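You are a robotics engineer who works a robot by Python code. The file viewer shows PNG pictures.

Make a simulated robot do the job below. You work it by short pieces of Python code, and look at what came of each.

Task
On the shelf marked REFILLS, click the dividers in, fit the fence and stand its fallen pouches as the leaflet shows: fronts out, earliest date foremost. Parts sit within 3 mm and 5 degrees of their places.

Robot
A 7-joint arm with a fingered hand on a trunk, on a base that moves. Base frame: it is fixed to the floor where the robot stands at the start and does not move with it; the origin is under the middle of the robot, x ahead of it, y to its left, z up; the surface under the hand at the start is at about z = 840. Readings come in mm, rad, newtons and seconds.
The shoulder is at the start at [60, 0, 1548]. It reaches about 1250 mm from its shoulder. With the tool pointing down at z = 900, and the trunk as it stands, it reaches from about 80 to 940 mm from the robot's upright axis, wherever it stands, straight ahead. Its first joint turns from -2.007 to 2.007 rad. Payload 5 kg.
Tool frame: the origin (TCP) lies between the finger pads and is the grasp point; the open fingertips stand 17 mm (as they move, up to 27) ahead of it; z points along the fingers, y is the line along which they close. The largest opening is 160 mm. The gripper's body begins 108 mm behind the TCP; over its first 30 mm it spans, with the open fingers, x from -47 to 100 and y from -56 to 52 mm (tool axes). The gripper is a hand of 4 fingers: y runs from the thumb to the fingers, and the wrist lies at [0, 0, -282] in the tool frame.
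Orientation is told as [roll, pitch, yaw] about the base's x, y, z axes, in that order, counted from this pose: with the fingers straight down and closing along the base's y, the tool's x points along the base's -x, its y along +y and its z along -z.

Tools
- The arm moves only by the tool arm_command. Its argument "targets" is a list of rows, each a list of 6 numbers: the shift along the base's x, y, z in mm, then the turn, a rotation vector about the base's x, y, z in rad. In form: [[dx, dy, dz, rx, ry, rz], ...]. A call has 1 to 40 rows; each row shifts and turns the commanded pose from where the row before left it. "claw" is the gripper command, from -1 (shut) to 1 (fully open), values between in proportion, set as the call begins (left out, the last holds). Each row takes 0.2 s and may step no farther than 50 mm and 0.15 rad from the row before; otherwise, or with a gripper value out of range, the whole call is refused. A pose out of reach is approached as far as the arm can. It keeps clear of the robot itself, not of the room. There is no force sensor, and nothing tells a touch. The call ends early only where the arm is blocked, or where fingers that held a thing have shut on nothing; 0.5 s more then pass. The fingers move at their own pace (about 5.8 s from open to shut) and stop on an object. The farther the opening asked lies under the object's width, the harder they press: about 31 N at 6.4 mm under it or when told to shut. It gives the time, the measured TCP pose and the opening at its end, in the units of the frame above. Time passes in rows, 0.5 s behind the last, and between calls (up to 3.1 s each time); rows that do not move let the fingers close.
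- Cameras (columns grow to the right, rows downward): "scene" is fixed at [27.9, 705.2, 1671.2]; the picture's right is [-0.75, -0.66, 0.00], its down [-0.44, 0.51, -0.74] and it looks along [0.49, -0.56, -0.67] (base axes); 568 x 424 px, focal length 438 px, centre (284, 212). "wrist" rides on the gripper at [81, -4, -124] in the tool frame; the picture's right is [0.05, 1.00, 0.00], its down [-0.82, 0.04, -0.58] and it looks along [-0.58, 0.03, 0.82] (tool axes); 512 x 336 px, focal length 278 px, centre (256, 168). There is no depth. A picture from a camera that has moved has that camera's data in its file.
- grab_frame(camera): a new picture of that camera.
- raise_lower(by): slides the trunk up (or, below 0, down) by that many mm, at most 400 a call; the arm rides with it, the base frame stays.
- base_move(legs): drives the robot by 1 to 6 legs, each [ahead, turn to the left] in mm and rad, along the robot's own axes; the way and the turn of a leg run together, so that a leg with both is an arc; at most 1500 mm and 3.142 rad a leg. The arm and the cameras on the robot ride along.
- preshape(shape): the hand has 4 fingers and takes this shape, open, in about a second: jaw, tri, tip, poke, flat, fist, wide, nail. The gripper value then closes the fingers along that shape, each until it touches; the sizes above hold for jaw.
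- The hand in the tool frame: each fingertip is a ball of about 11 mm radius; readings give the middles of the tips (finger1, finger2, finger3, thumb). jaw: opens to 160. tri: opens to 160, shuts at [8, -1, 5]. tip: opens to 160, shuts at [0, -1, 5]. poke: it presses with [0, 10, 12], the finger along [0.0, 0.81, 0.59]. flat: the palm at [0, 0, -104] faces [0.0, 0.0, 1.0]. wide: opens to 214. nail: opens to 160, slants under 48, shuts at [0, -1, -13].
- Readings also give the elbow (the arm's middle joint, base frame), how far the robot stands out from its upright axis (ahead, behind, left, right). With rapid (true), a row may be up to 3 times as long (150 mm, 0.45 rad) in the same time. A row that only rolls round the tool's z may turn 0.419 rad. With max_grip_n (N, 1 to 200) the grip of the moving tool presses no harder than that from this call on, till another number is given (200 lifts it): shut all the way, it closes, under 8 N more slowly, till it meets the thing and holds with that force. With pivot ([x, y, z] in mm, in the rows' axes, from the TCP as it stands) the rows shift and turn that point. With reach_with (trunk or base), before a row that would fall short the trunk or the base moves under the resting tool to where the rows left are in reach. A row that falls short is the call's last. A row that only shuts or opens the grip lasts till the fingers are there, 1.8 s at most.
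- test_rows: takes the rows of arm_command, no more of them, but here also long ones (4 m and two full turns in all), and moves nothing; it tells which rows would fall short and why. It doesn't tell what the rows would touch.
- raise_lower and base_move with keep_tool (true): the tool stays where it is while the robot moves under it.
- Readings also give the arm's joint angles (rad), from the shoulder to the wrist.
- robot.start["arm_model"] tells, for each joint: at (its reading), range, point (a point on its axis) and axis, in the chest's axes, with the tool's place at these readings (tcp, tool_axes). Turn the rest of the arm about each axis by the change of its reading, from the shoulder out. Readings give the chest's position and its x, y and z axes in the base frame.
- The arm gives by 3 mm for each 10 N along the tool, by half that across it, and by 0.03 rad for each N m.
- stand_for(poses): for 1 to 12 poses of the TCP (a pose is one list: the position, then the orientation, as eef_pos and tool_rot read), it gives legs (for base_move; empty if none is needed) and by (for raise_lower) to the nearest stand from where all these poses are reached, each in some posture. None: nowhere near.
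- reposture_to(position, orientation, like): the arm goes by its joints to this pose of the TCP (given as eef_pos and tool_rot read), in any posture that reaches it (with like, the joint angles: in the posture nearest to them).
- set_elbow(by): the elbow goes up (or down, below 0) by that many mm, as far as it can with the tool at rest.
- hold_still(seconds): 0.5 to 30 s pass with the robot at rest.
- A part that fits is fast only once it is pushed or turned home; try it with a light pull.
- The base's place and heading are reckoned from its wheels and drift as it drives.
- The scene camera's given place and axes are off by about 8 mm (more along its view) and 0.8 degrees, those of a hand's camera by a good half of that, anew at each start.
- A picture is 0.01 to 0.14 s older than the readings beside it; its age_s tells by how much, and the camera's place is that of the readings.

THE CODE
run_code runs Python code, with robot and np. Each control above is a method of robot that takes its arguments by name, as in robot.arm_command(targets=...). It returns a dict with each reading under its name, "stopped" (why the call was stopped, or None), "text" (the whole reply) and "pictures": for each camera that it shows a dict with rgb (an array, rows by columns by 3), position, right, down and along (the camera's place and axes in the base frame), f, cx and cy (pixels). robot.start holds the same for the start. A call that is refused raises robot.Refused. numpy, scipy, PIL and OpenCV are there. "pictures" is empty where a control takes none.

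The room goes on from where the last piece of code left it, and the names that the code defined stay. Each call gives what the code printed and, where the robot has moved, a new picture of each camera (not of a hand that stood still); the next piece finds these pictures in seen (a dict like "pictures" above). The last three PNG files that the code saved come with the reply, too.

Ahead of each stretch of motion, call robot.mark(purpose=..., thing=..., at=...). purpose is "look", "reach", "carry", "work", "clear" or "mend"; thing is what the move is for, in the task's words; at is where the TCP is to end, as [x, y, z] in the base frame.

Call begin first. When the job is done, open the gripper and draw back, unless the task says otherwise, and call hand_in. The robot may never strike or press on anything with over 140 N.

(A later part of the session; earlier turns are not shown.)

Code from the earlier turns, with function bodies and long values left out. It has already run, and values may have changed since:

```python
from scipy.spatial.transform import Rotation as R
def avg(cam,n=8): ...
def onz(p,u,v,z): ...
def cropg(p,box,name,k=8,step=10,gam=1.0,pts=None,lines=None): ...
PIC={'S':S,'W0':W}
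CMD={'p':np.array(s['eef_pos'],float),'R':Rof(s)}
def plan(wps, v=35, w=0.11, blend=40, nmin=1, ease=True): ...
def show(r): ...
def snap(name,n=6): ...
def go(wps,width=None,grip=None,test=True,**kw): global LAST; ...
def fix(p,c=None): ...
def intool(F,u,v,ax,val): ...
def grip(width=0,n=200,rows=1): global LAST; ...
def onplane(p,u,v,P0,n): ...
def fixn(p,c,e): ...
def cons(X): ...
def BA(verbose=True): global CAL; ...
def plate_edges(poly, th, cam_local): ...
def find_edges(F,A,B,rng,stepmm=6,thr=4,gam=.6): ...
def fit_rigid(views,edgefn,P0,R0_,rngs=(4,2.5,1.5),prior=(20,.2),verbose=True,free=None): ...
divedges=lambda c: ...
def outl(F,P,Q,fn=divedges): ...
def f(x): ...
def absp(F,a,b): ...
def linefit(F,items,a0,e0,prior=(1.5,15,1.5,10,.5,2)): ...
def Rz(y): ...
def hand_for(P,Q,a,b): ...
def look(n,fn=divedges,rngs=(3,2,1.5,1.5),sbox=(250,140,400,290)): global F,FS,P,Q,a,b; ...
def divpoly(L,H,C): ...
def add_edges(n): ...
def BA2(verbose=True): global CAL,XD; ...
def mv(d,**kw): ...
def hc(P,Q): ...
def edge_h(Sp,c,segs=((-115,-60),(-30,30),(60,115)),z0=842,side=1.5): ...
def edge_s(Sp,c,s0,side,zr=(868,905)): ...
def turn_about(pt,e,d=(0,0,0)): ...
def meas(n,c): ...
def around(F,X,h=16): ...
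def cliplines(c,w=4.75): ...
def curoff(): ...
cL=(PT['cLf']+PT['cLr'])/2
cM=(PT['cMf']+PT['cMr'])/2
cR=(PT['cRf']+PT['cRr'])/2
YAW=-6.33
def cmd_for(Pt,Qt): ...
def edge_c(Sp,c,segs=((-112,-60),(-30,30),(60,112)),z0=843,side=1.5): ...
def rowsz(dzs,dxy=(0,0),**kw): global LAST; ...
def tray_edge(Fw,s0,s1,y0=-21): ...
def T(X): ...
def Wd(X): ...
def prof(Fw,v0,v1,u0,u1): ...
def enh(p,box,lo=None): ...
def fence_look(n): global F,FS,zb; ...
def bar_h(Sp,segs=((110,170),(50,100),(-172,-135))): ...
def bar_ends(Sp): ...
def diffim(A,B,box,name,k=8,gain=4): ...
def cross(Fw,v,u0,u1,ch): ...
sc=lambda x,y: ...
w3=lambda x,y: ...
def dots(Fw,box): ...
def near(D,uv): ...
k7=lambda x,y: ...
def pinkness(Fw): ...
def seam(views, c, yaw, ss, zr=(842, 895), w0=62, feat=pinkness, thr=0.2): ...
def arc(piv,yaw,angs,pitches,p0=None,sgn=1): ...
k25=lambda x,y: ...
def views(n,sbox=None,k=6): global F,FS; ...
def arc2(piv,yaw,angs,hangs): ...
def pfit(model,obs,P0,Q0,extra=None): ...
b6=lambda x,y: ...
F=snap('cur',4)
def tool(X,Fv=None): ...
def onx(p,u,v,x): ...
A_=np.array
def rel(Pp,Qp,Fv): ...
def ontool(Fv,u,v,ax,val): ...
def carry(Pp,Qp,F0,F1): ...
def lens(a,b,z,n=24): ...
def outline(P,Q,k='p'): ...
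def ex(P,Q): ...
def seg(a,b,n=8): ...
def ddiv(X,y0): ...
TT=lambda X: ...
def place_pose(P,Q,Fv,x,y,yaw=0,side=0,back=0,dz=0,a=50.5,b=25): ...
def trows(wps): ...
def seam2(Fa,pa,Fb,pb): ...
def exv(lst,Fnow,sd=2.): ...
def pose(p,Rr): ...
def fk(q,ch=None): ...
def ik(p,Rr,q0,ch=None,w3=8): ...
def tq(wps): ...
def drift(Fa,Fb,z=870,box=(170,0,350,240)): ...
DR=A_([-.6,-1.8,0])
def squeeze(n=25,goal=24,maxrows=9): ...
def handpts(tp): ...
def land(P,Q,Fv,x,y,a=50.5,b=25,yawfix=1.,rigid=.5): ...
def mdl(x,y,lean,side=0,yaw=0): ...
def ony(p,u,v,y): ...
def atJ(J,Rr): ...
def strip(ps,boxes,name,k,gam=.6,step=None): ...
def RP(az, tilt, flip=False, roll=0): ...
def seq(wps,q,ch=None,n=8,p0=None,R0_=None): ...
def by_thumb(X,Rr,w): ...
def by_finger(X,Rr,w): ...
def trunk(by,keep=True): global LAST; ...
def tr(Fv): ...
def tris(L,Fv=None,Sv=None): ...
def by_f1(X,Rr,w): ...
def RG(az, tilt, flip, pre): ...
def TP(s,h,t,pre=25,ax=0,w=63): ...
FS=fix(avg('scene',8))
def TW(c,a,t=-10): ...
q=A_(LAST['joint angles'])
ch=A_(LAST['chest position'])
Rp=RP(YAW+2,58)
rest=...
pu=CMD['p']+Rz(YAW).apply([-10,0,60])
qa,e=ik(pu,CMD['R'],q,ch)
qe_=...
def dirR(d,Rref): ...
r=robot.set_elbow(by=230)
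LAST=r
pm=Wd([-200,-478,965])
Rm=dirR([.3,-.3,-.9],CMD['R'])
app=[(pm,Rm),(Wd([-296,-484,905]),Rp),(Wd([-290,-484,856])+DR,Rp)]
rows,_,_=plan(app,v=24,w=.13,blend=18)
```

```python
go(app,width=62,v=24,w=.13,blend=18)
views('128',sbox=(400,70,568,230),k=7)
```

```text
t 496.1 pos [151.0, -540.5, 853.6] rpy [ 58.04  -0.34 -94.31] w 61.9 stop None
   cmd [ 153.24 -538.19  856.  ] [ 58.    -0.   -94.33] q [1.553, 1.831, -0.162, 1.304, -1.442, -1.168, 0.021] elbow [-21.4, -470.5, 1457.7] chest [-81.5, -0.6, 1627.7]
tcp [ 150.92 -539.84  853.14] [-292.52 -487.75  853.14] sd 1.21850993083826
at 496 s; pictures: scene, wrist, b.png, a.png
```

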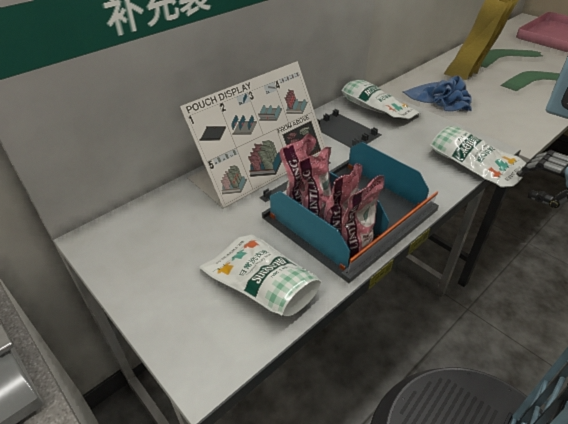

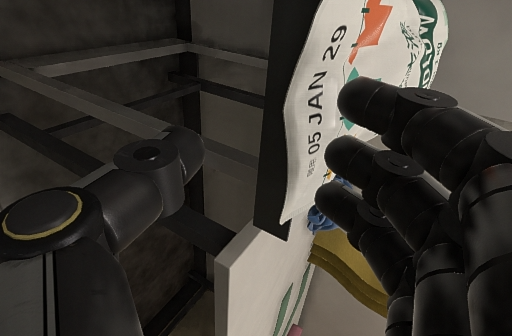

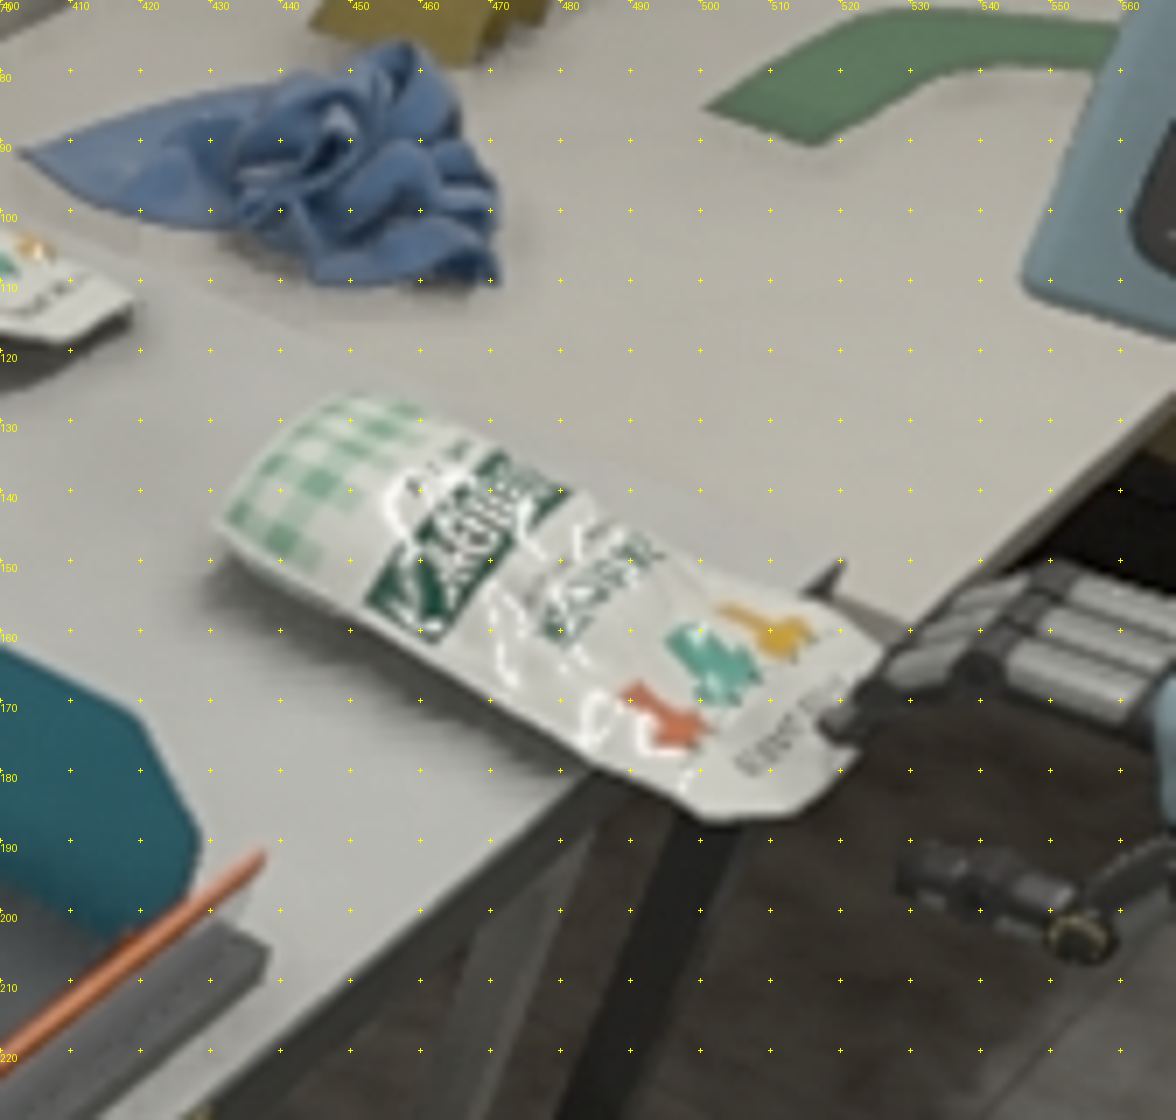

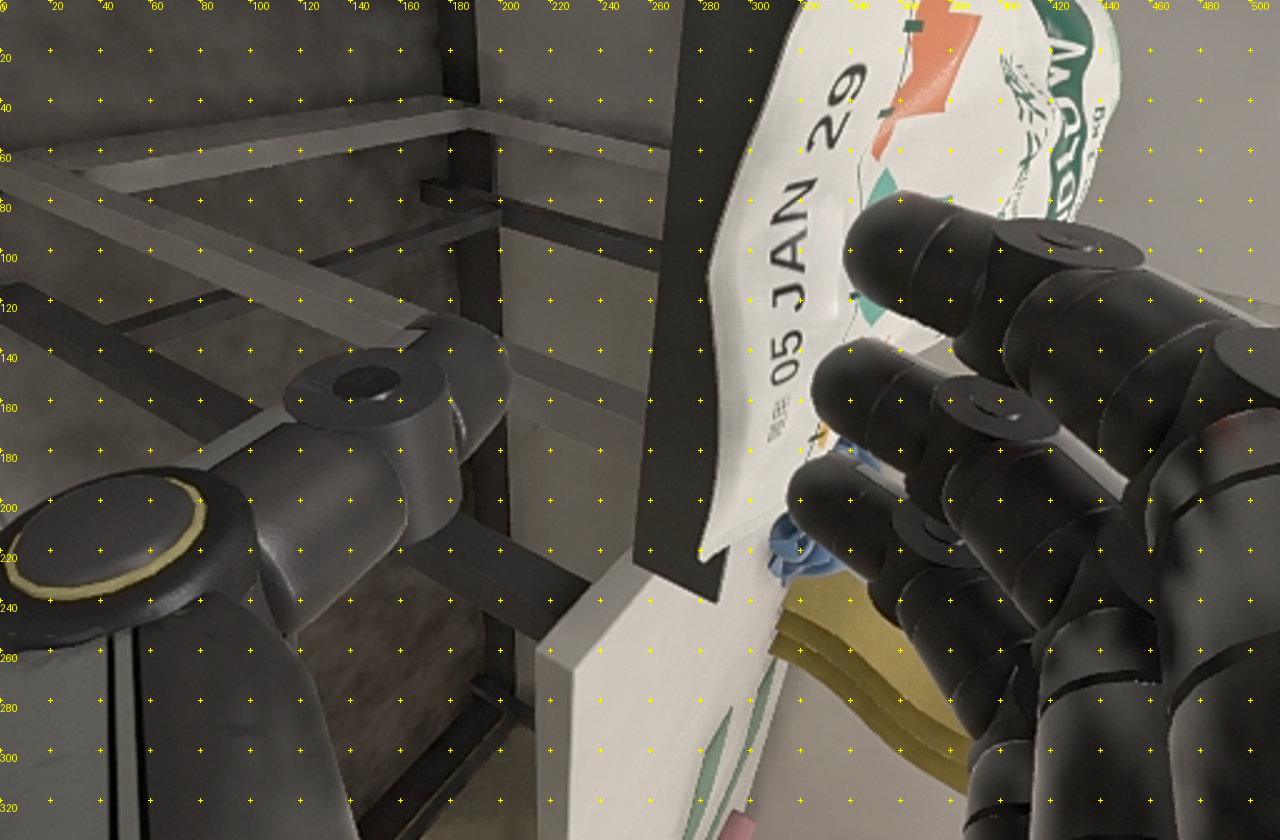

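```python
o=tris([('rs',(351,64),(502,174)),('ts',(348.5,130),(509,166)),('ts2',(355,67),(502.3,171.3)),('r',(392,7),(488,169.5)),('corner',(287,241),(521,150)),('TL',(280,225),(533.5,168.5)),('9',(338,35),(507,179))])
print([T(onz(tr(F),*uv,851)).round() for uv in [(283,110),(288,170),(320,0),(280,225)]],T(onz(FS,500,187,853)))
```

```text
rs [ 225.4 -507.5  864.7] T [-222.1 -447.4  864.7] [array([-3. , -3.1]), array([ 0.4, -0.8])] tool [36.  47.8 54.2]
ts [ 221.4 -547.4  873.7] T [-221.6 -487.5  873.7] [array([-2.5, -3.1]), array([ 0.6, -0.7])] tool [-4.  54.7 48.8]
ts2 [ 228.2 -511.   868.8] T [-218.9 -450.5  868.8] [array([-0.2, -0.2]), array([ 0. , -0.1])] tool [32.8 52.9 54.6]
r [ 262.8 -483.2  874.9] T [-187.6 -419.1  874.9] [array([-0.1, -0.1]), array([ 0., -0.])] tool [63.1 75.3 78.7]
corner [ 231.2 -705.8  841.4] T [-194.5 -643.9  841.4] [array([0.4, 0.8]), array([-0.2,  0.2])] tool [-161.    37.9   85.3]
TL [ 162.9 -597.   860.1] T [-274.3 -543.2  860.1] [array([0.7, 1.3]), array([-0.2,  0.2])] tool [-58.  14.  10.]
9 [ 204.8 -490.1  862.5] T [-244.5 -432.4  862.5] [array([1.1, 1. ]), array([-0.1,  0.2])] tool [51.8 34.5 36.7]
[array([-275., -466.,  851.]), array([-254., -514.,  851.]), array([-249., -418.,  851.]), array([-251., -566.,  851.])] [-244.38 -396.54  853.  ]
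at 496 s; pictures: none, as the robot has not moved
```

```python
OF2=CMD['p']-F['tcp'];print(OF2)
pg=Wd([-225,-469,866])+DR+OF2
go([(pg,Rp)],v=15)
grip(0,200,2)
if LAST['gripper_width']>14: grip(0,200,1)
views('129',sbox=(400,70,568,230),k=7)
```

```text
[2.32 1.65 2.86]
t 497.7 pos [219.8, -531.9, 865.9] rpy [ 58.38   0.   -94.42] w 61.9 stop None
   cmd [ 221.81 -528.8   868.86] [ 58.    -0.   -94.33] q [1.484, 1.794, -0.091, 1.372, -1.379, -1.108, -0.009] elbow [18.0, -473.6, 1475.0] chest [-81.5, -0.6, 1627.3]
t 501.2 pos [221.0, -532.8, 868.2] rpy [ 58.56  -0.11 -94.48] w 0.6 stop None
   cmd [ 221.81 -528.8   868.86] [ 58.    -0.   -94.33] q [1.485, 1.794, -0.091, 1.368, -1.382, -1.114, -0.009] elbow [18.0, -473.6, 1475.0] chest [-81.2, -0.5, 1627.4]
[[30.7, 0.0, 4.1], [0.7, 11.5, 9.2], [-29.9, 4.9, 4.3], [0.0, -10.4, 1.5]]
tcp [ 219.78 -531.08  866.94] [-225.05 -471.45  866.94] sd 4.596536767073959
at 502 s; pictures: scene, wrist, b.png, a.png
```

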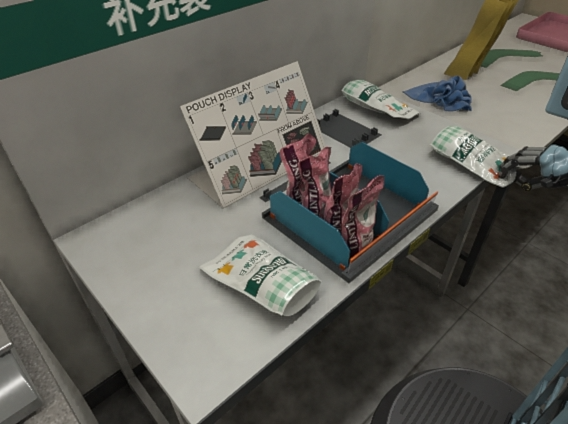

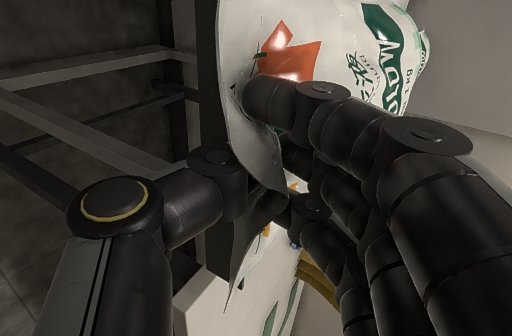

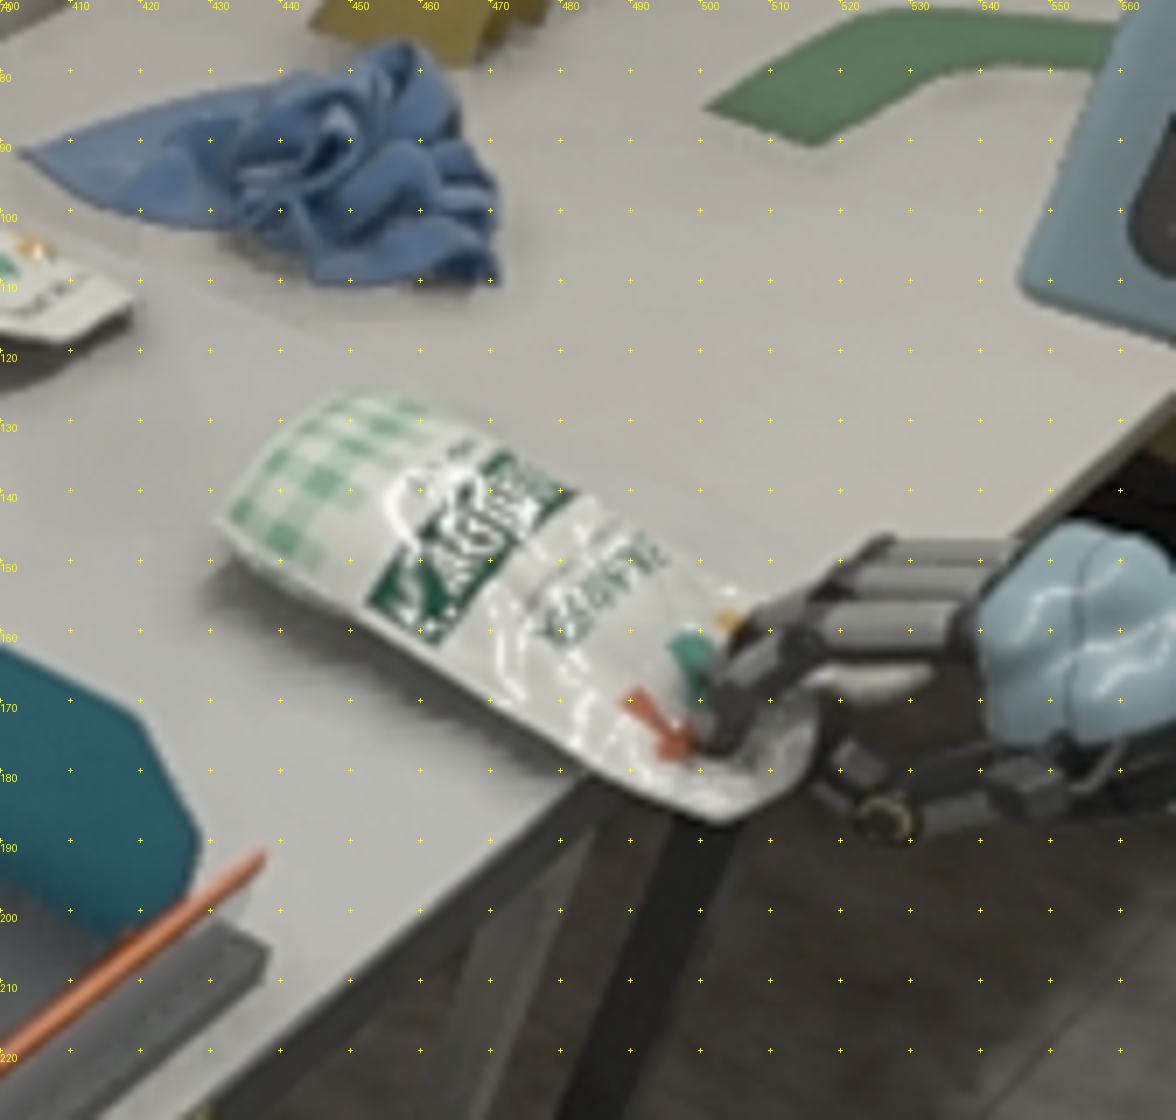

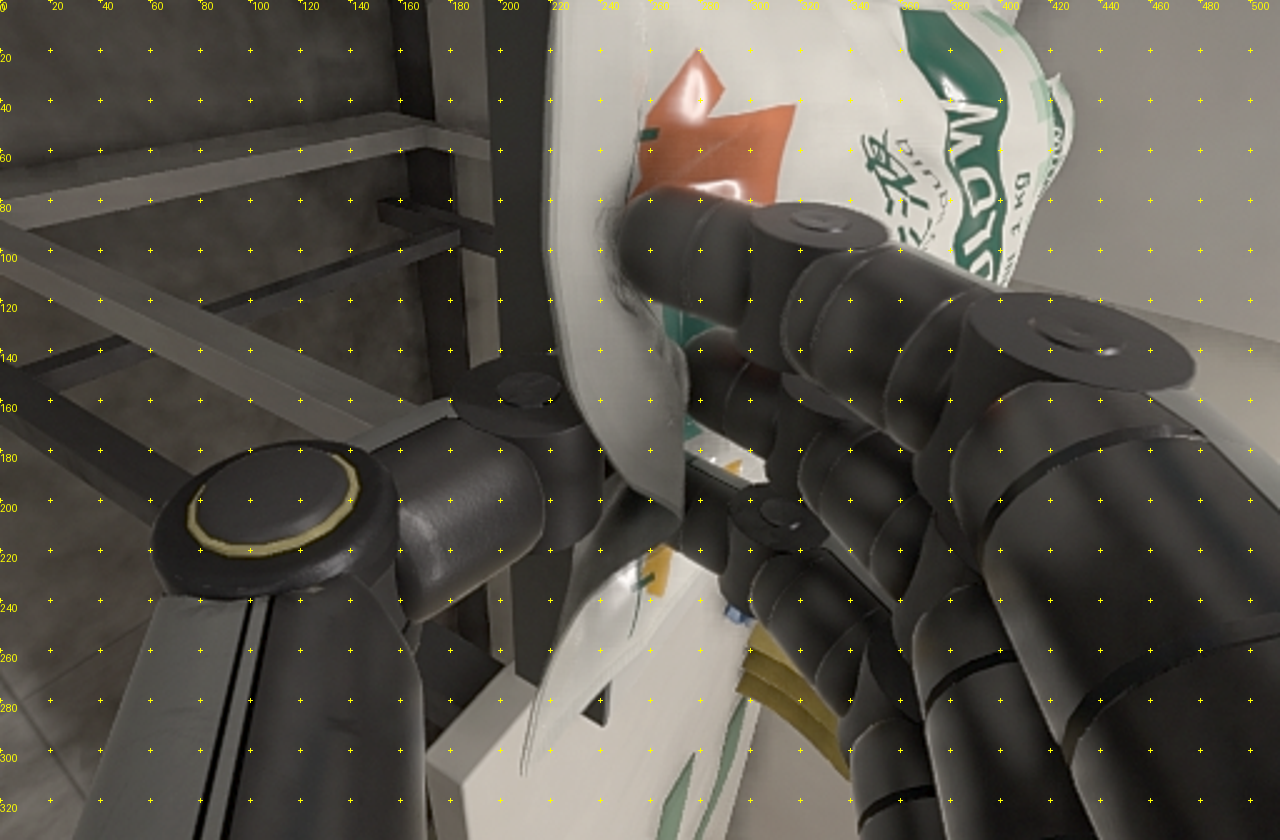

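```python
robot.mark(purpose='carry',thing='white pouch 05 JAN 29',at=[float(x) for x in Wd([88,-73,1068])])
go([(Wd([-208,-468,950]),RP(YAW+2,48)),(Wd([-145,-466,1030]),RP(YAW,34)),(Wd([-60,-462,1080]),RP(YAW-15,24)),(Wd([-40,-455,1110]),RP(YAW-45,22))],v=28,w=.12,blend=30)
views('130',sbox=(390,30,568,200),k=6.5);print(F['tips'])
```

```text
t 506.7 pos [402.8, -538.6, 1108.7] rpy [  22.06   -0.4  -141.46] w 0.1 stop None
   cmd [ 405.51 -535.13 1110.  ] [  22.      0.   -141.33] q [0.775, 1.101, -0.152, 1.89, -0.4, -0.253, 0.487] elbow [307.7, -330.4, 1812.7] chest [-80.2, -1.4, 1628.2]
tcp [ 403.83 -537.81 1108.47] [ -41.37 -457.84 1108.47] sd 3.235576131769818
[[ 30.3  -5.5   3.1]
 [ -0.5  15.1  11.1]
 [-30.3  -2.1   3.7]
 [  0.9  -6.8   0.7]]
at 508 s; pictures: scene, wrist, b.png, a.png
```

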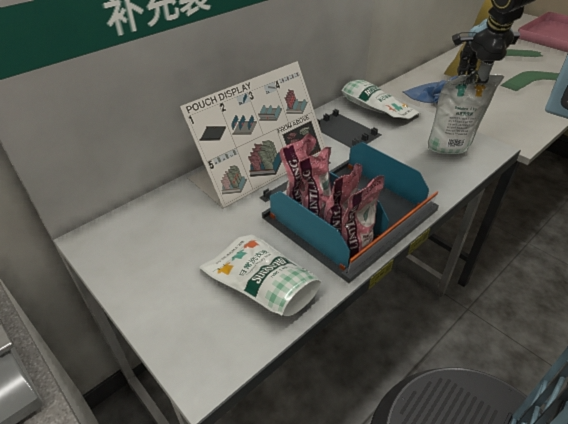

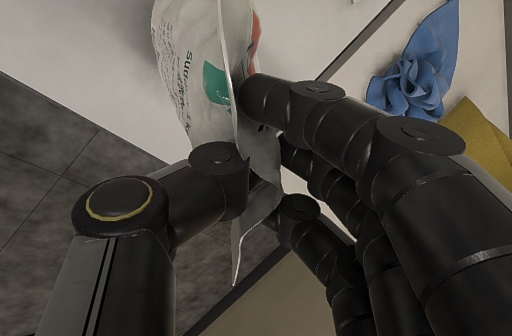

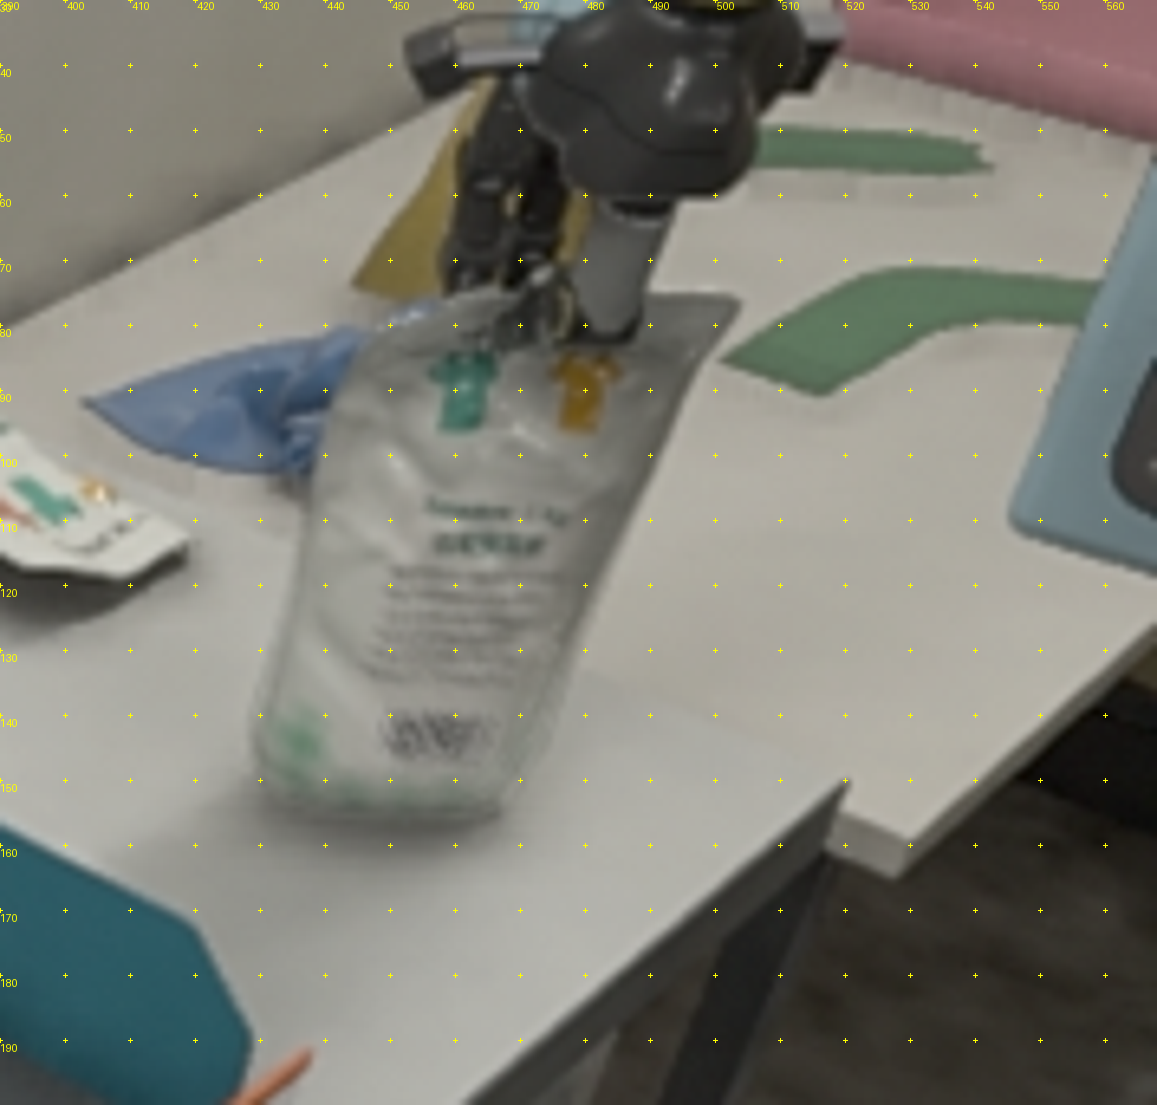

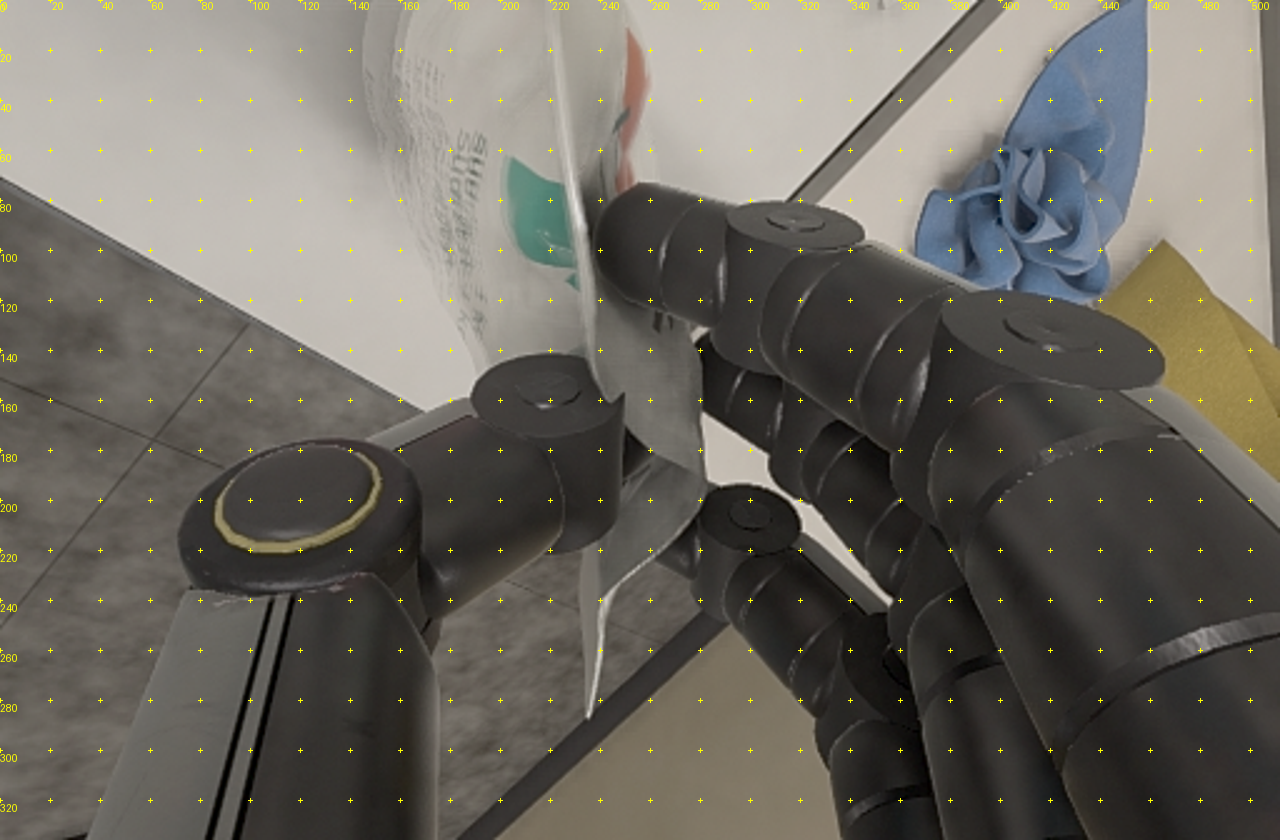

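```python
go([(Wd([-15,-370,1200]),RP(YAW-95,6)),(Wd([35,-220,1218]),RP(YAW+20,10,True)),(Wd([86,-80,1212])+DR,RP(YAW,20,True))],v=30,w=.14,blend=30)
views('131',sbox=(290,20,450,220),k=6);print(F['tips'])
```

```text
t 516.2 pos [568.7, -180.2, 1210.2] rpy [-19.54  -0.17  83.77] w 0.1 stop None
   cmd [ 571.49 -178.11 1212.  ] [-20.     0.    83.67] q [0.721, 0.923, 0.449, 2.119, 0.908, -0.286, 1.831] elbow [310.3, -266.6, 1896.3] chest [-80.7, -0.8, 1627.7]
tcp [ 568.85 -180.39 1209.64] [  83.23  -84.41 1209.64] sd 4.276421057097824
[[ 29.5   4.5   5.9]
 [ -0.2   9.7   8.3]
 [-29.2   5.1   6. ]
 [ -0.1 -10.    3.5]]
at 517 s; pictures: scene, wrist, b.png, a.png
```

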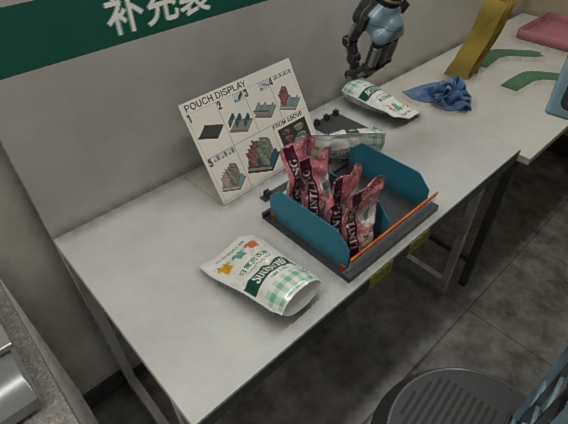

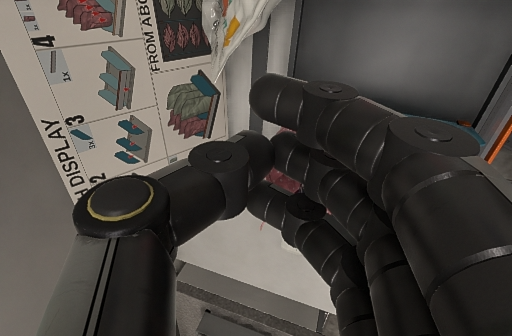

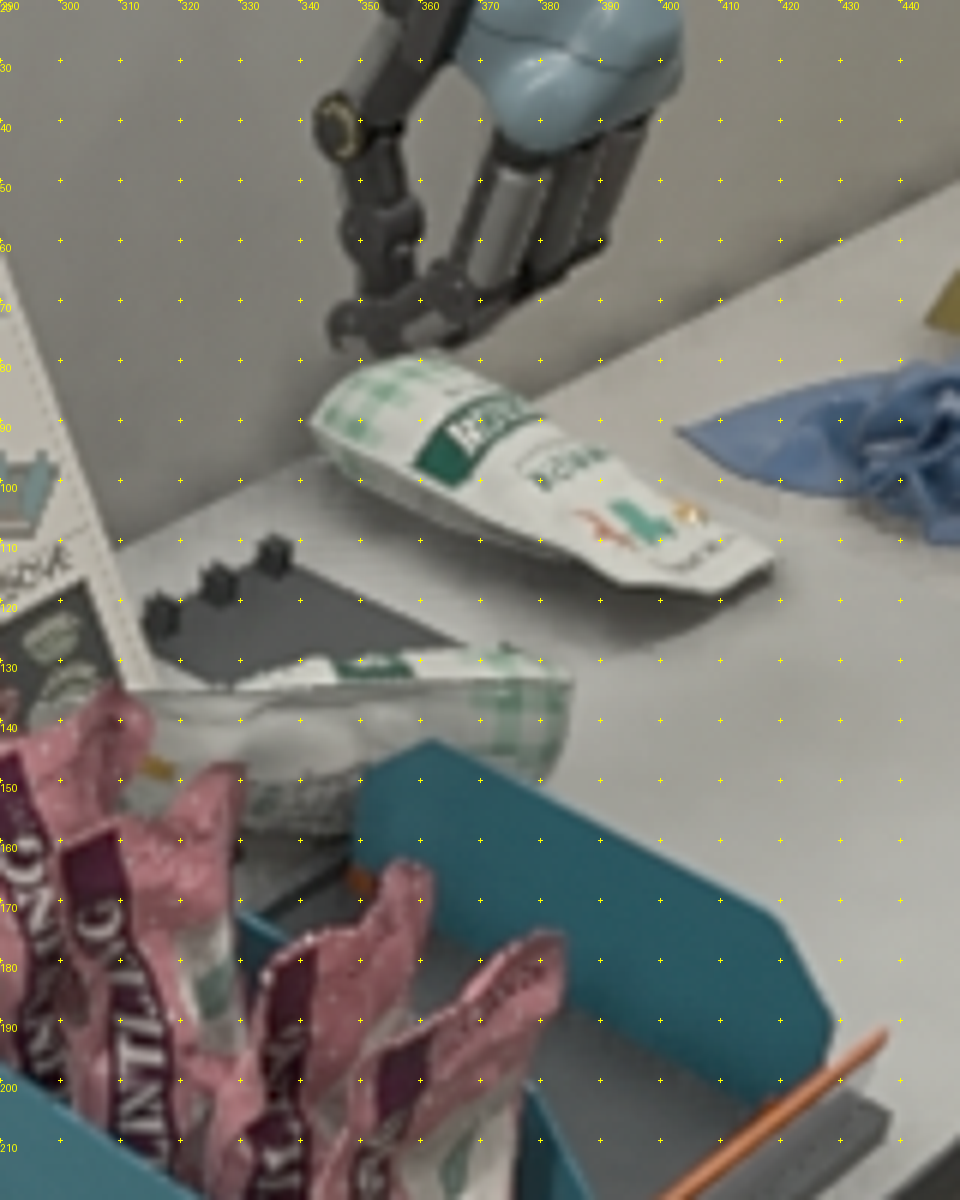

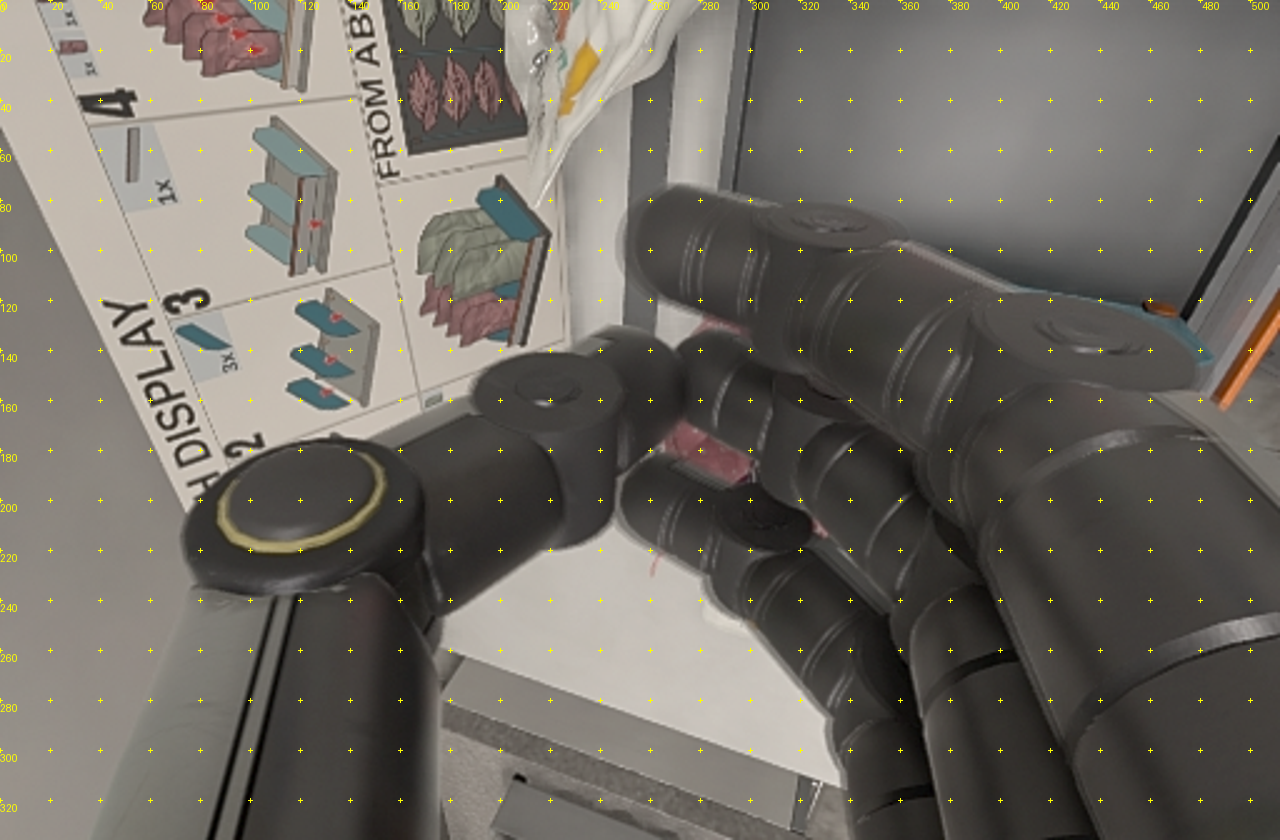

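```python
PIC['S132']=avg('scene',10);FS=fix(PIC['S132']);F=fix(snap('W132',6));print(FS['sd'],F['sd'])
strip([fix(PIC['S128']),FS],(170,45,450,290),'a.png',2.8,gam=.8,step=20)
cropg(FS,(270,95,400,200),'b.png',10,gam=.85)
for k in ('S125','S128','S132'): print(k,edge_c(PIC[k],cL),edge_c(PIC[k],cM),edge_c(PIC[k],cR),bar_h(PIC[k]))
```

```text
0.7065582541190492 3.9956666839687904
S125 [842.7, 842.7, 843.1] [854.6, 831.4, 846.3] [842.8, 845.0, 842.8] [901.03, 899.4, 897.11]
S128 [842.9, 842.6, 843.1] [854.7, 831.1, 847.5] [843.0, 845.0, 843.3] [901.14, 899.35, 897.16]
S132 [842.9, 842.7, 843.1] [854.6, 830.9, 847.4] [843.0, 844.8, 842.6] [901.07, 899.33, 897.1]
at 517 s; pictures: a.png, b.png
```

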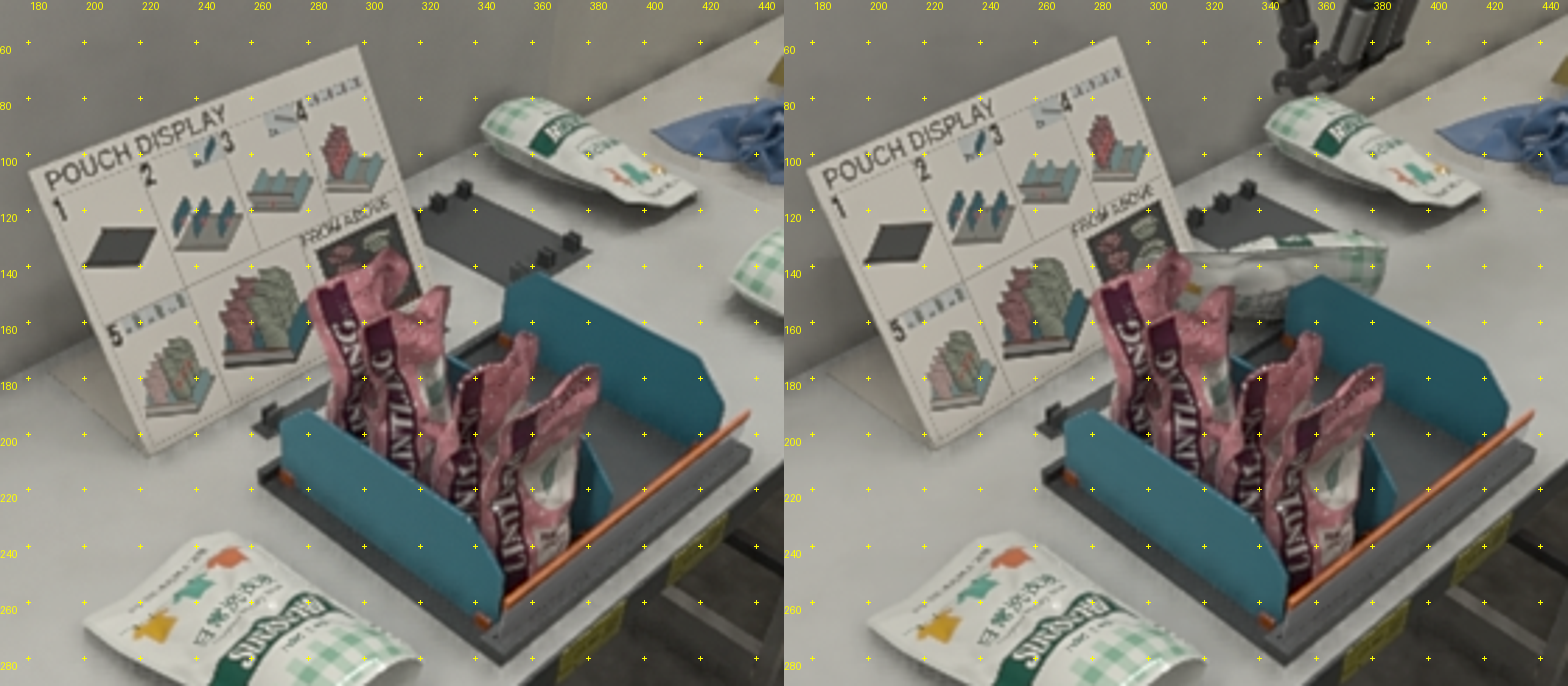

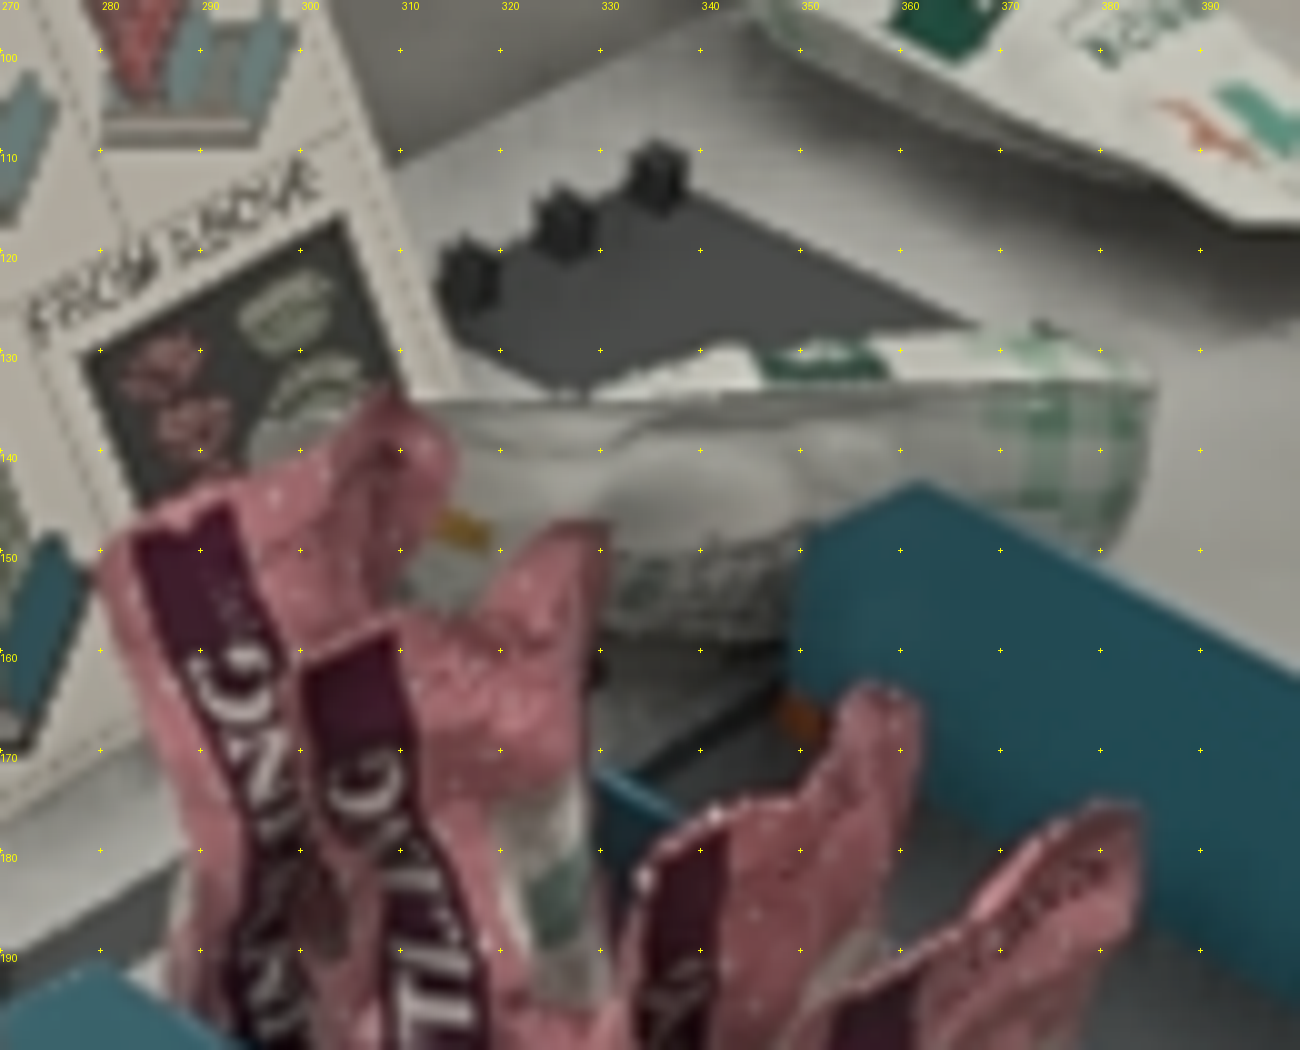

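```python
S0=fix(PIC['S128'])
print('leaflet TR',T(onz(S0,298,61.5,1108)),T(onz(FS,288.5,58.5,1108)),'TL',T(onz(S0,180,106.5,1108)),T(onz(FS,178,106,1108)))
tris([('TL',(215,83),(295,139))])
for z in (930,960,990): print(z,T(onz(FS,385.5,133.5,z)),T(onz(FS,330,135,z)))
robot.mark(purpose='mend',thing='white pouch 05 JAN 29',at=[float(x) for x in Wd([200,-190,920])])
go([(Wd([120,-130,1180]),RP(YAW-108,0)),(Wd([150,-205,1120]),RP(YAW-37,12))],width=95,v=30,w=.14,blend=30)
views('133',sbox=(270,30,450,220),k=6)
```

```text
leaflet TR [ 382.34 -173.95 1108.  ] [ 419.05 -168.43 1108.  ] TL [ 397.88  243.83 1108.  ] [ 403.83  246.15 1108.  ]
TL [ 727.6 -136.2  961.8] T [236.2 -23.  961.8] [array([-1.4,  0.5]), array([0.6, 0.4])] tool [-57.8 -61.4 284.8]
930 [ 100.17 -283.13  930.  ] [ 214.69 -152.17  930.  ]
960 [  73.96 -241.59  960.  ] [ 183.86 -115.91  960.  ]
990 [  47.76 -200.04  990.  ] [153.03 -79.65 990.  ]
t 521.0 pos [619.0, -308.4, 1118.5] rpy [  12.2    -0.46 -133.27] w 94.6 stop None
   cmd [ 621.92 -307.6  1120.  ] [  12.      0.   -133.33] q [0.361, 1.098, -0.079, 1.714, -0.099, 0.136, 0.464] elbow [412.5, -167.3, 1814.2] chest [-80.7, -1.0, 1625.7]
tcp [ 619.97 -308.27 1119.1 ] [ 148.14 -205.87 1119.1 ] sd 3.0566650266609536
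at 521 s; pictures: scene, wrist, b.png, a.png
```

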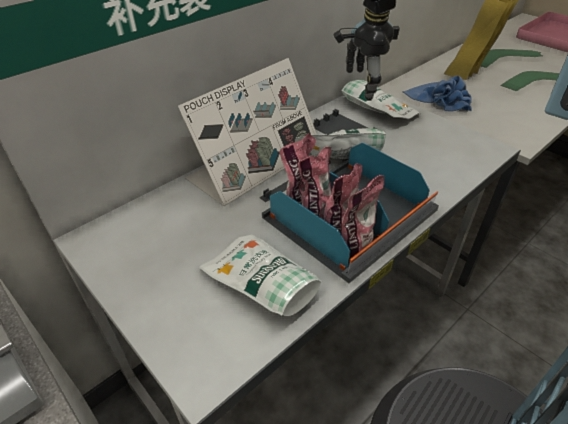

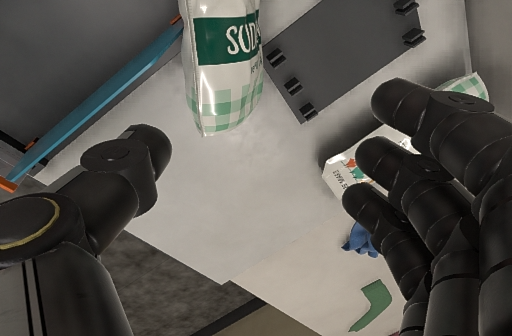

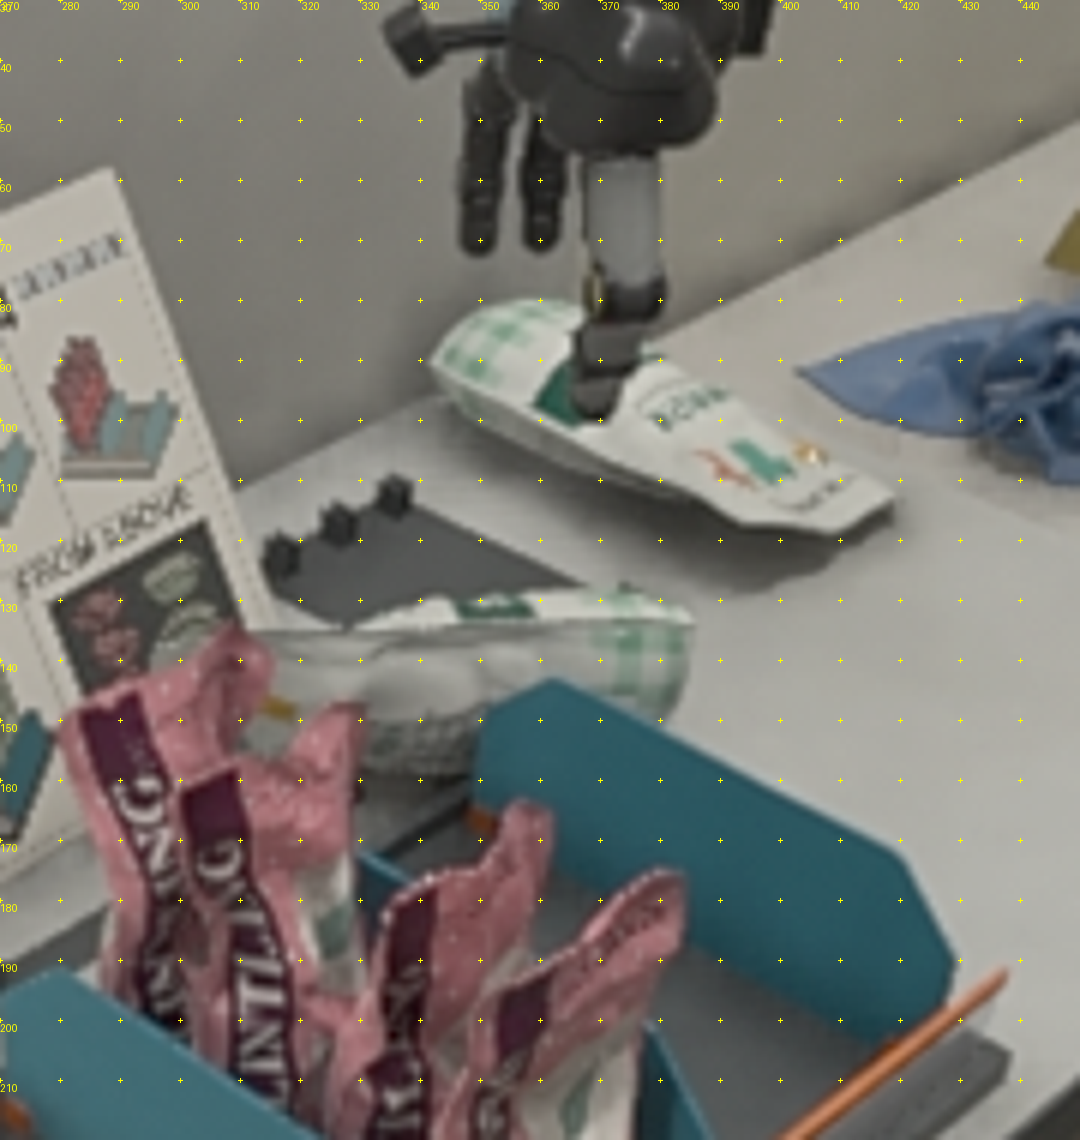

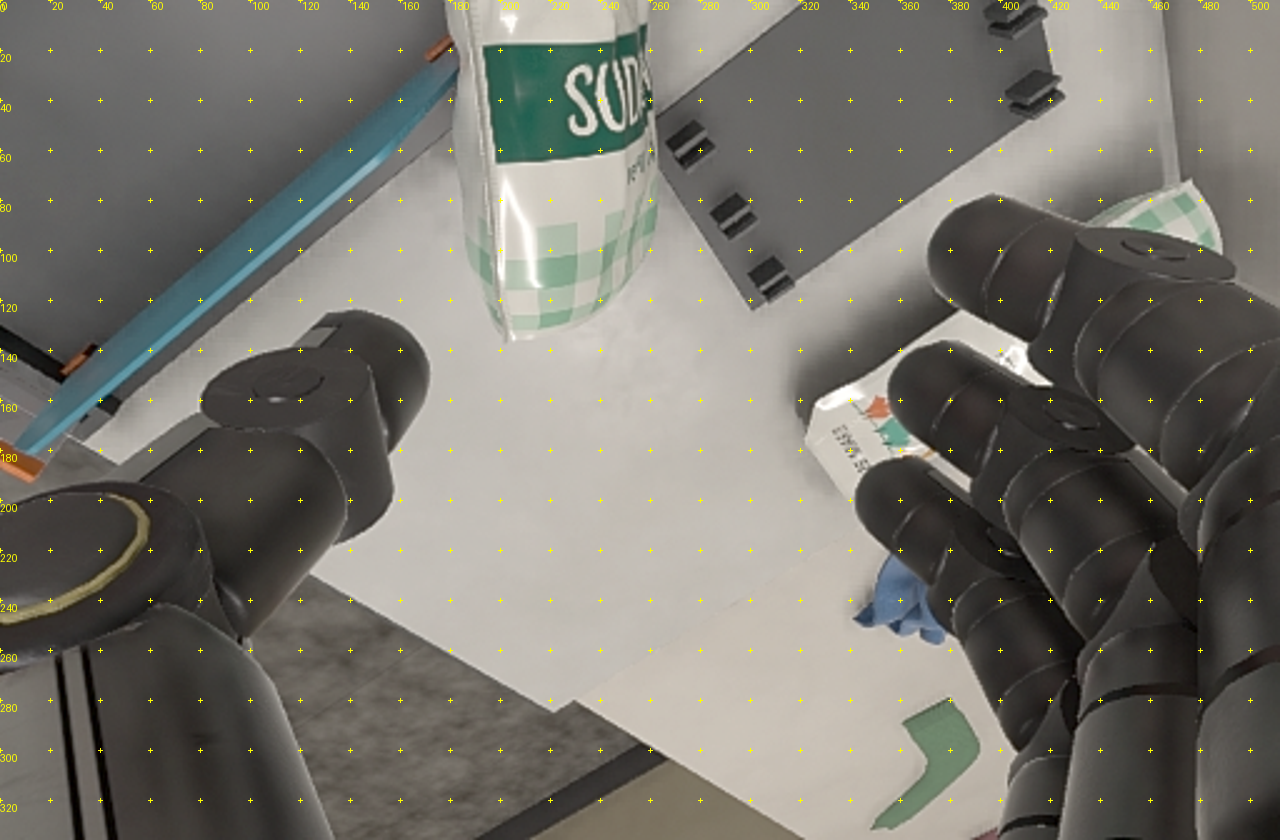

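```python
o=tris([('BL',(202,137),(385.5,133.5)),('g1',(193,18),(346.5,133)),('g2',(198.5,65),(359,132.7))])
for z in (845,880,910): print(z,[T(onz(tr(F),*uv,z)).round() for uv in [(260,0),(263,60),(250,110)]])
W=fix(PIC['W132']);cropg(W,(180,0,310,110),'a.png',9,gam=.8,step=10)
for z in (850,900,950): print(z,[T(onz(tr(W),*uv,z)).round() for uv in [(202,0),(203,30),(210,55),(240,40),(262,30),(272,10),(255,10),(232,28),(224,12)]])
```

```text
BL [ 548.2 -346.6  952. ] T [  81.  -251.9  952. ] [array([0. , 0.5]), array([-0.2,  0.1])] tool [-77.4 -60.3 158.6]
g1 [ 630.  -258.1  964.1] T [ 152.5 -154.9  964.1] [array([ 0.1, -0.6]), array([ 0.2, -0. ])] tool [ 43.1 -58.6 145.5]
g2 [ 604.8 -287.8  960.9] T [ 130.8 -187.2  960.9] [array([ 0. , -0.5]), array([ 0.2, -0. ])] tool [  4.2 -57.3 149.4]
845 [array([ 224., -202.,  845.]), array([ 188., -263.,  845.]), array([ 132., -313.,  845.])]
880 [array([ 219., -195.,  880.]), array([ 187., -251.,  880.]), array([ 136., -295.,  880.])]
910 [array([ 214., -188.,  910.]), array([ 185., -240.,  910.]), array([ 138., -280.,  910.])]
850 [array([ 308., -116.,  850.]), array([309., -71., 850.]), array([298., -32., 850.]), array([240., -63., 850.]), array([203., -82., 850.]), array([ 189., -112.,  850.]), array([ 216., -109.,  850.]), array([255., -80., 850.]), array([ 269., -102.,  850.])]
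900 [array([ 281., -121.,  900.]), array([282., -81., 900.]), array([272., -45., 900.]), array([221., -73., 900.]), array([187., -90., 900.]), array([ 174., -117.,  900.]), array([ 199., -115.,  900.]), array([234., -88., 900.]), array([ 247., -108.,  900.])]
950 [array([ 255., -125.,  950.]), array([255., -90., 950.]), array([246., -59., 950.]), array([201., -83., 950.]), array([171., -98., 950.]), array([ 160., -122.,  950.]), array([ 182., -120.,  950.]), array([213., -97., 950.]), array([ 224., -114.,  950.])]
at 521 s; pictures: a.png
```

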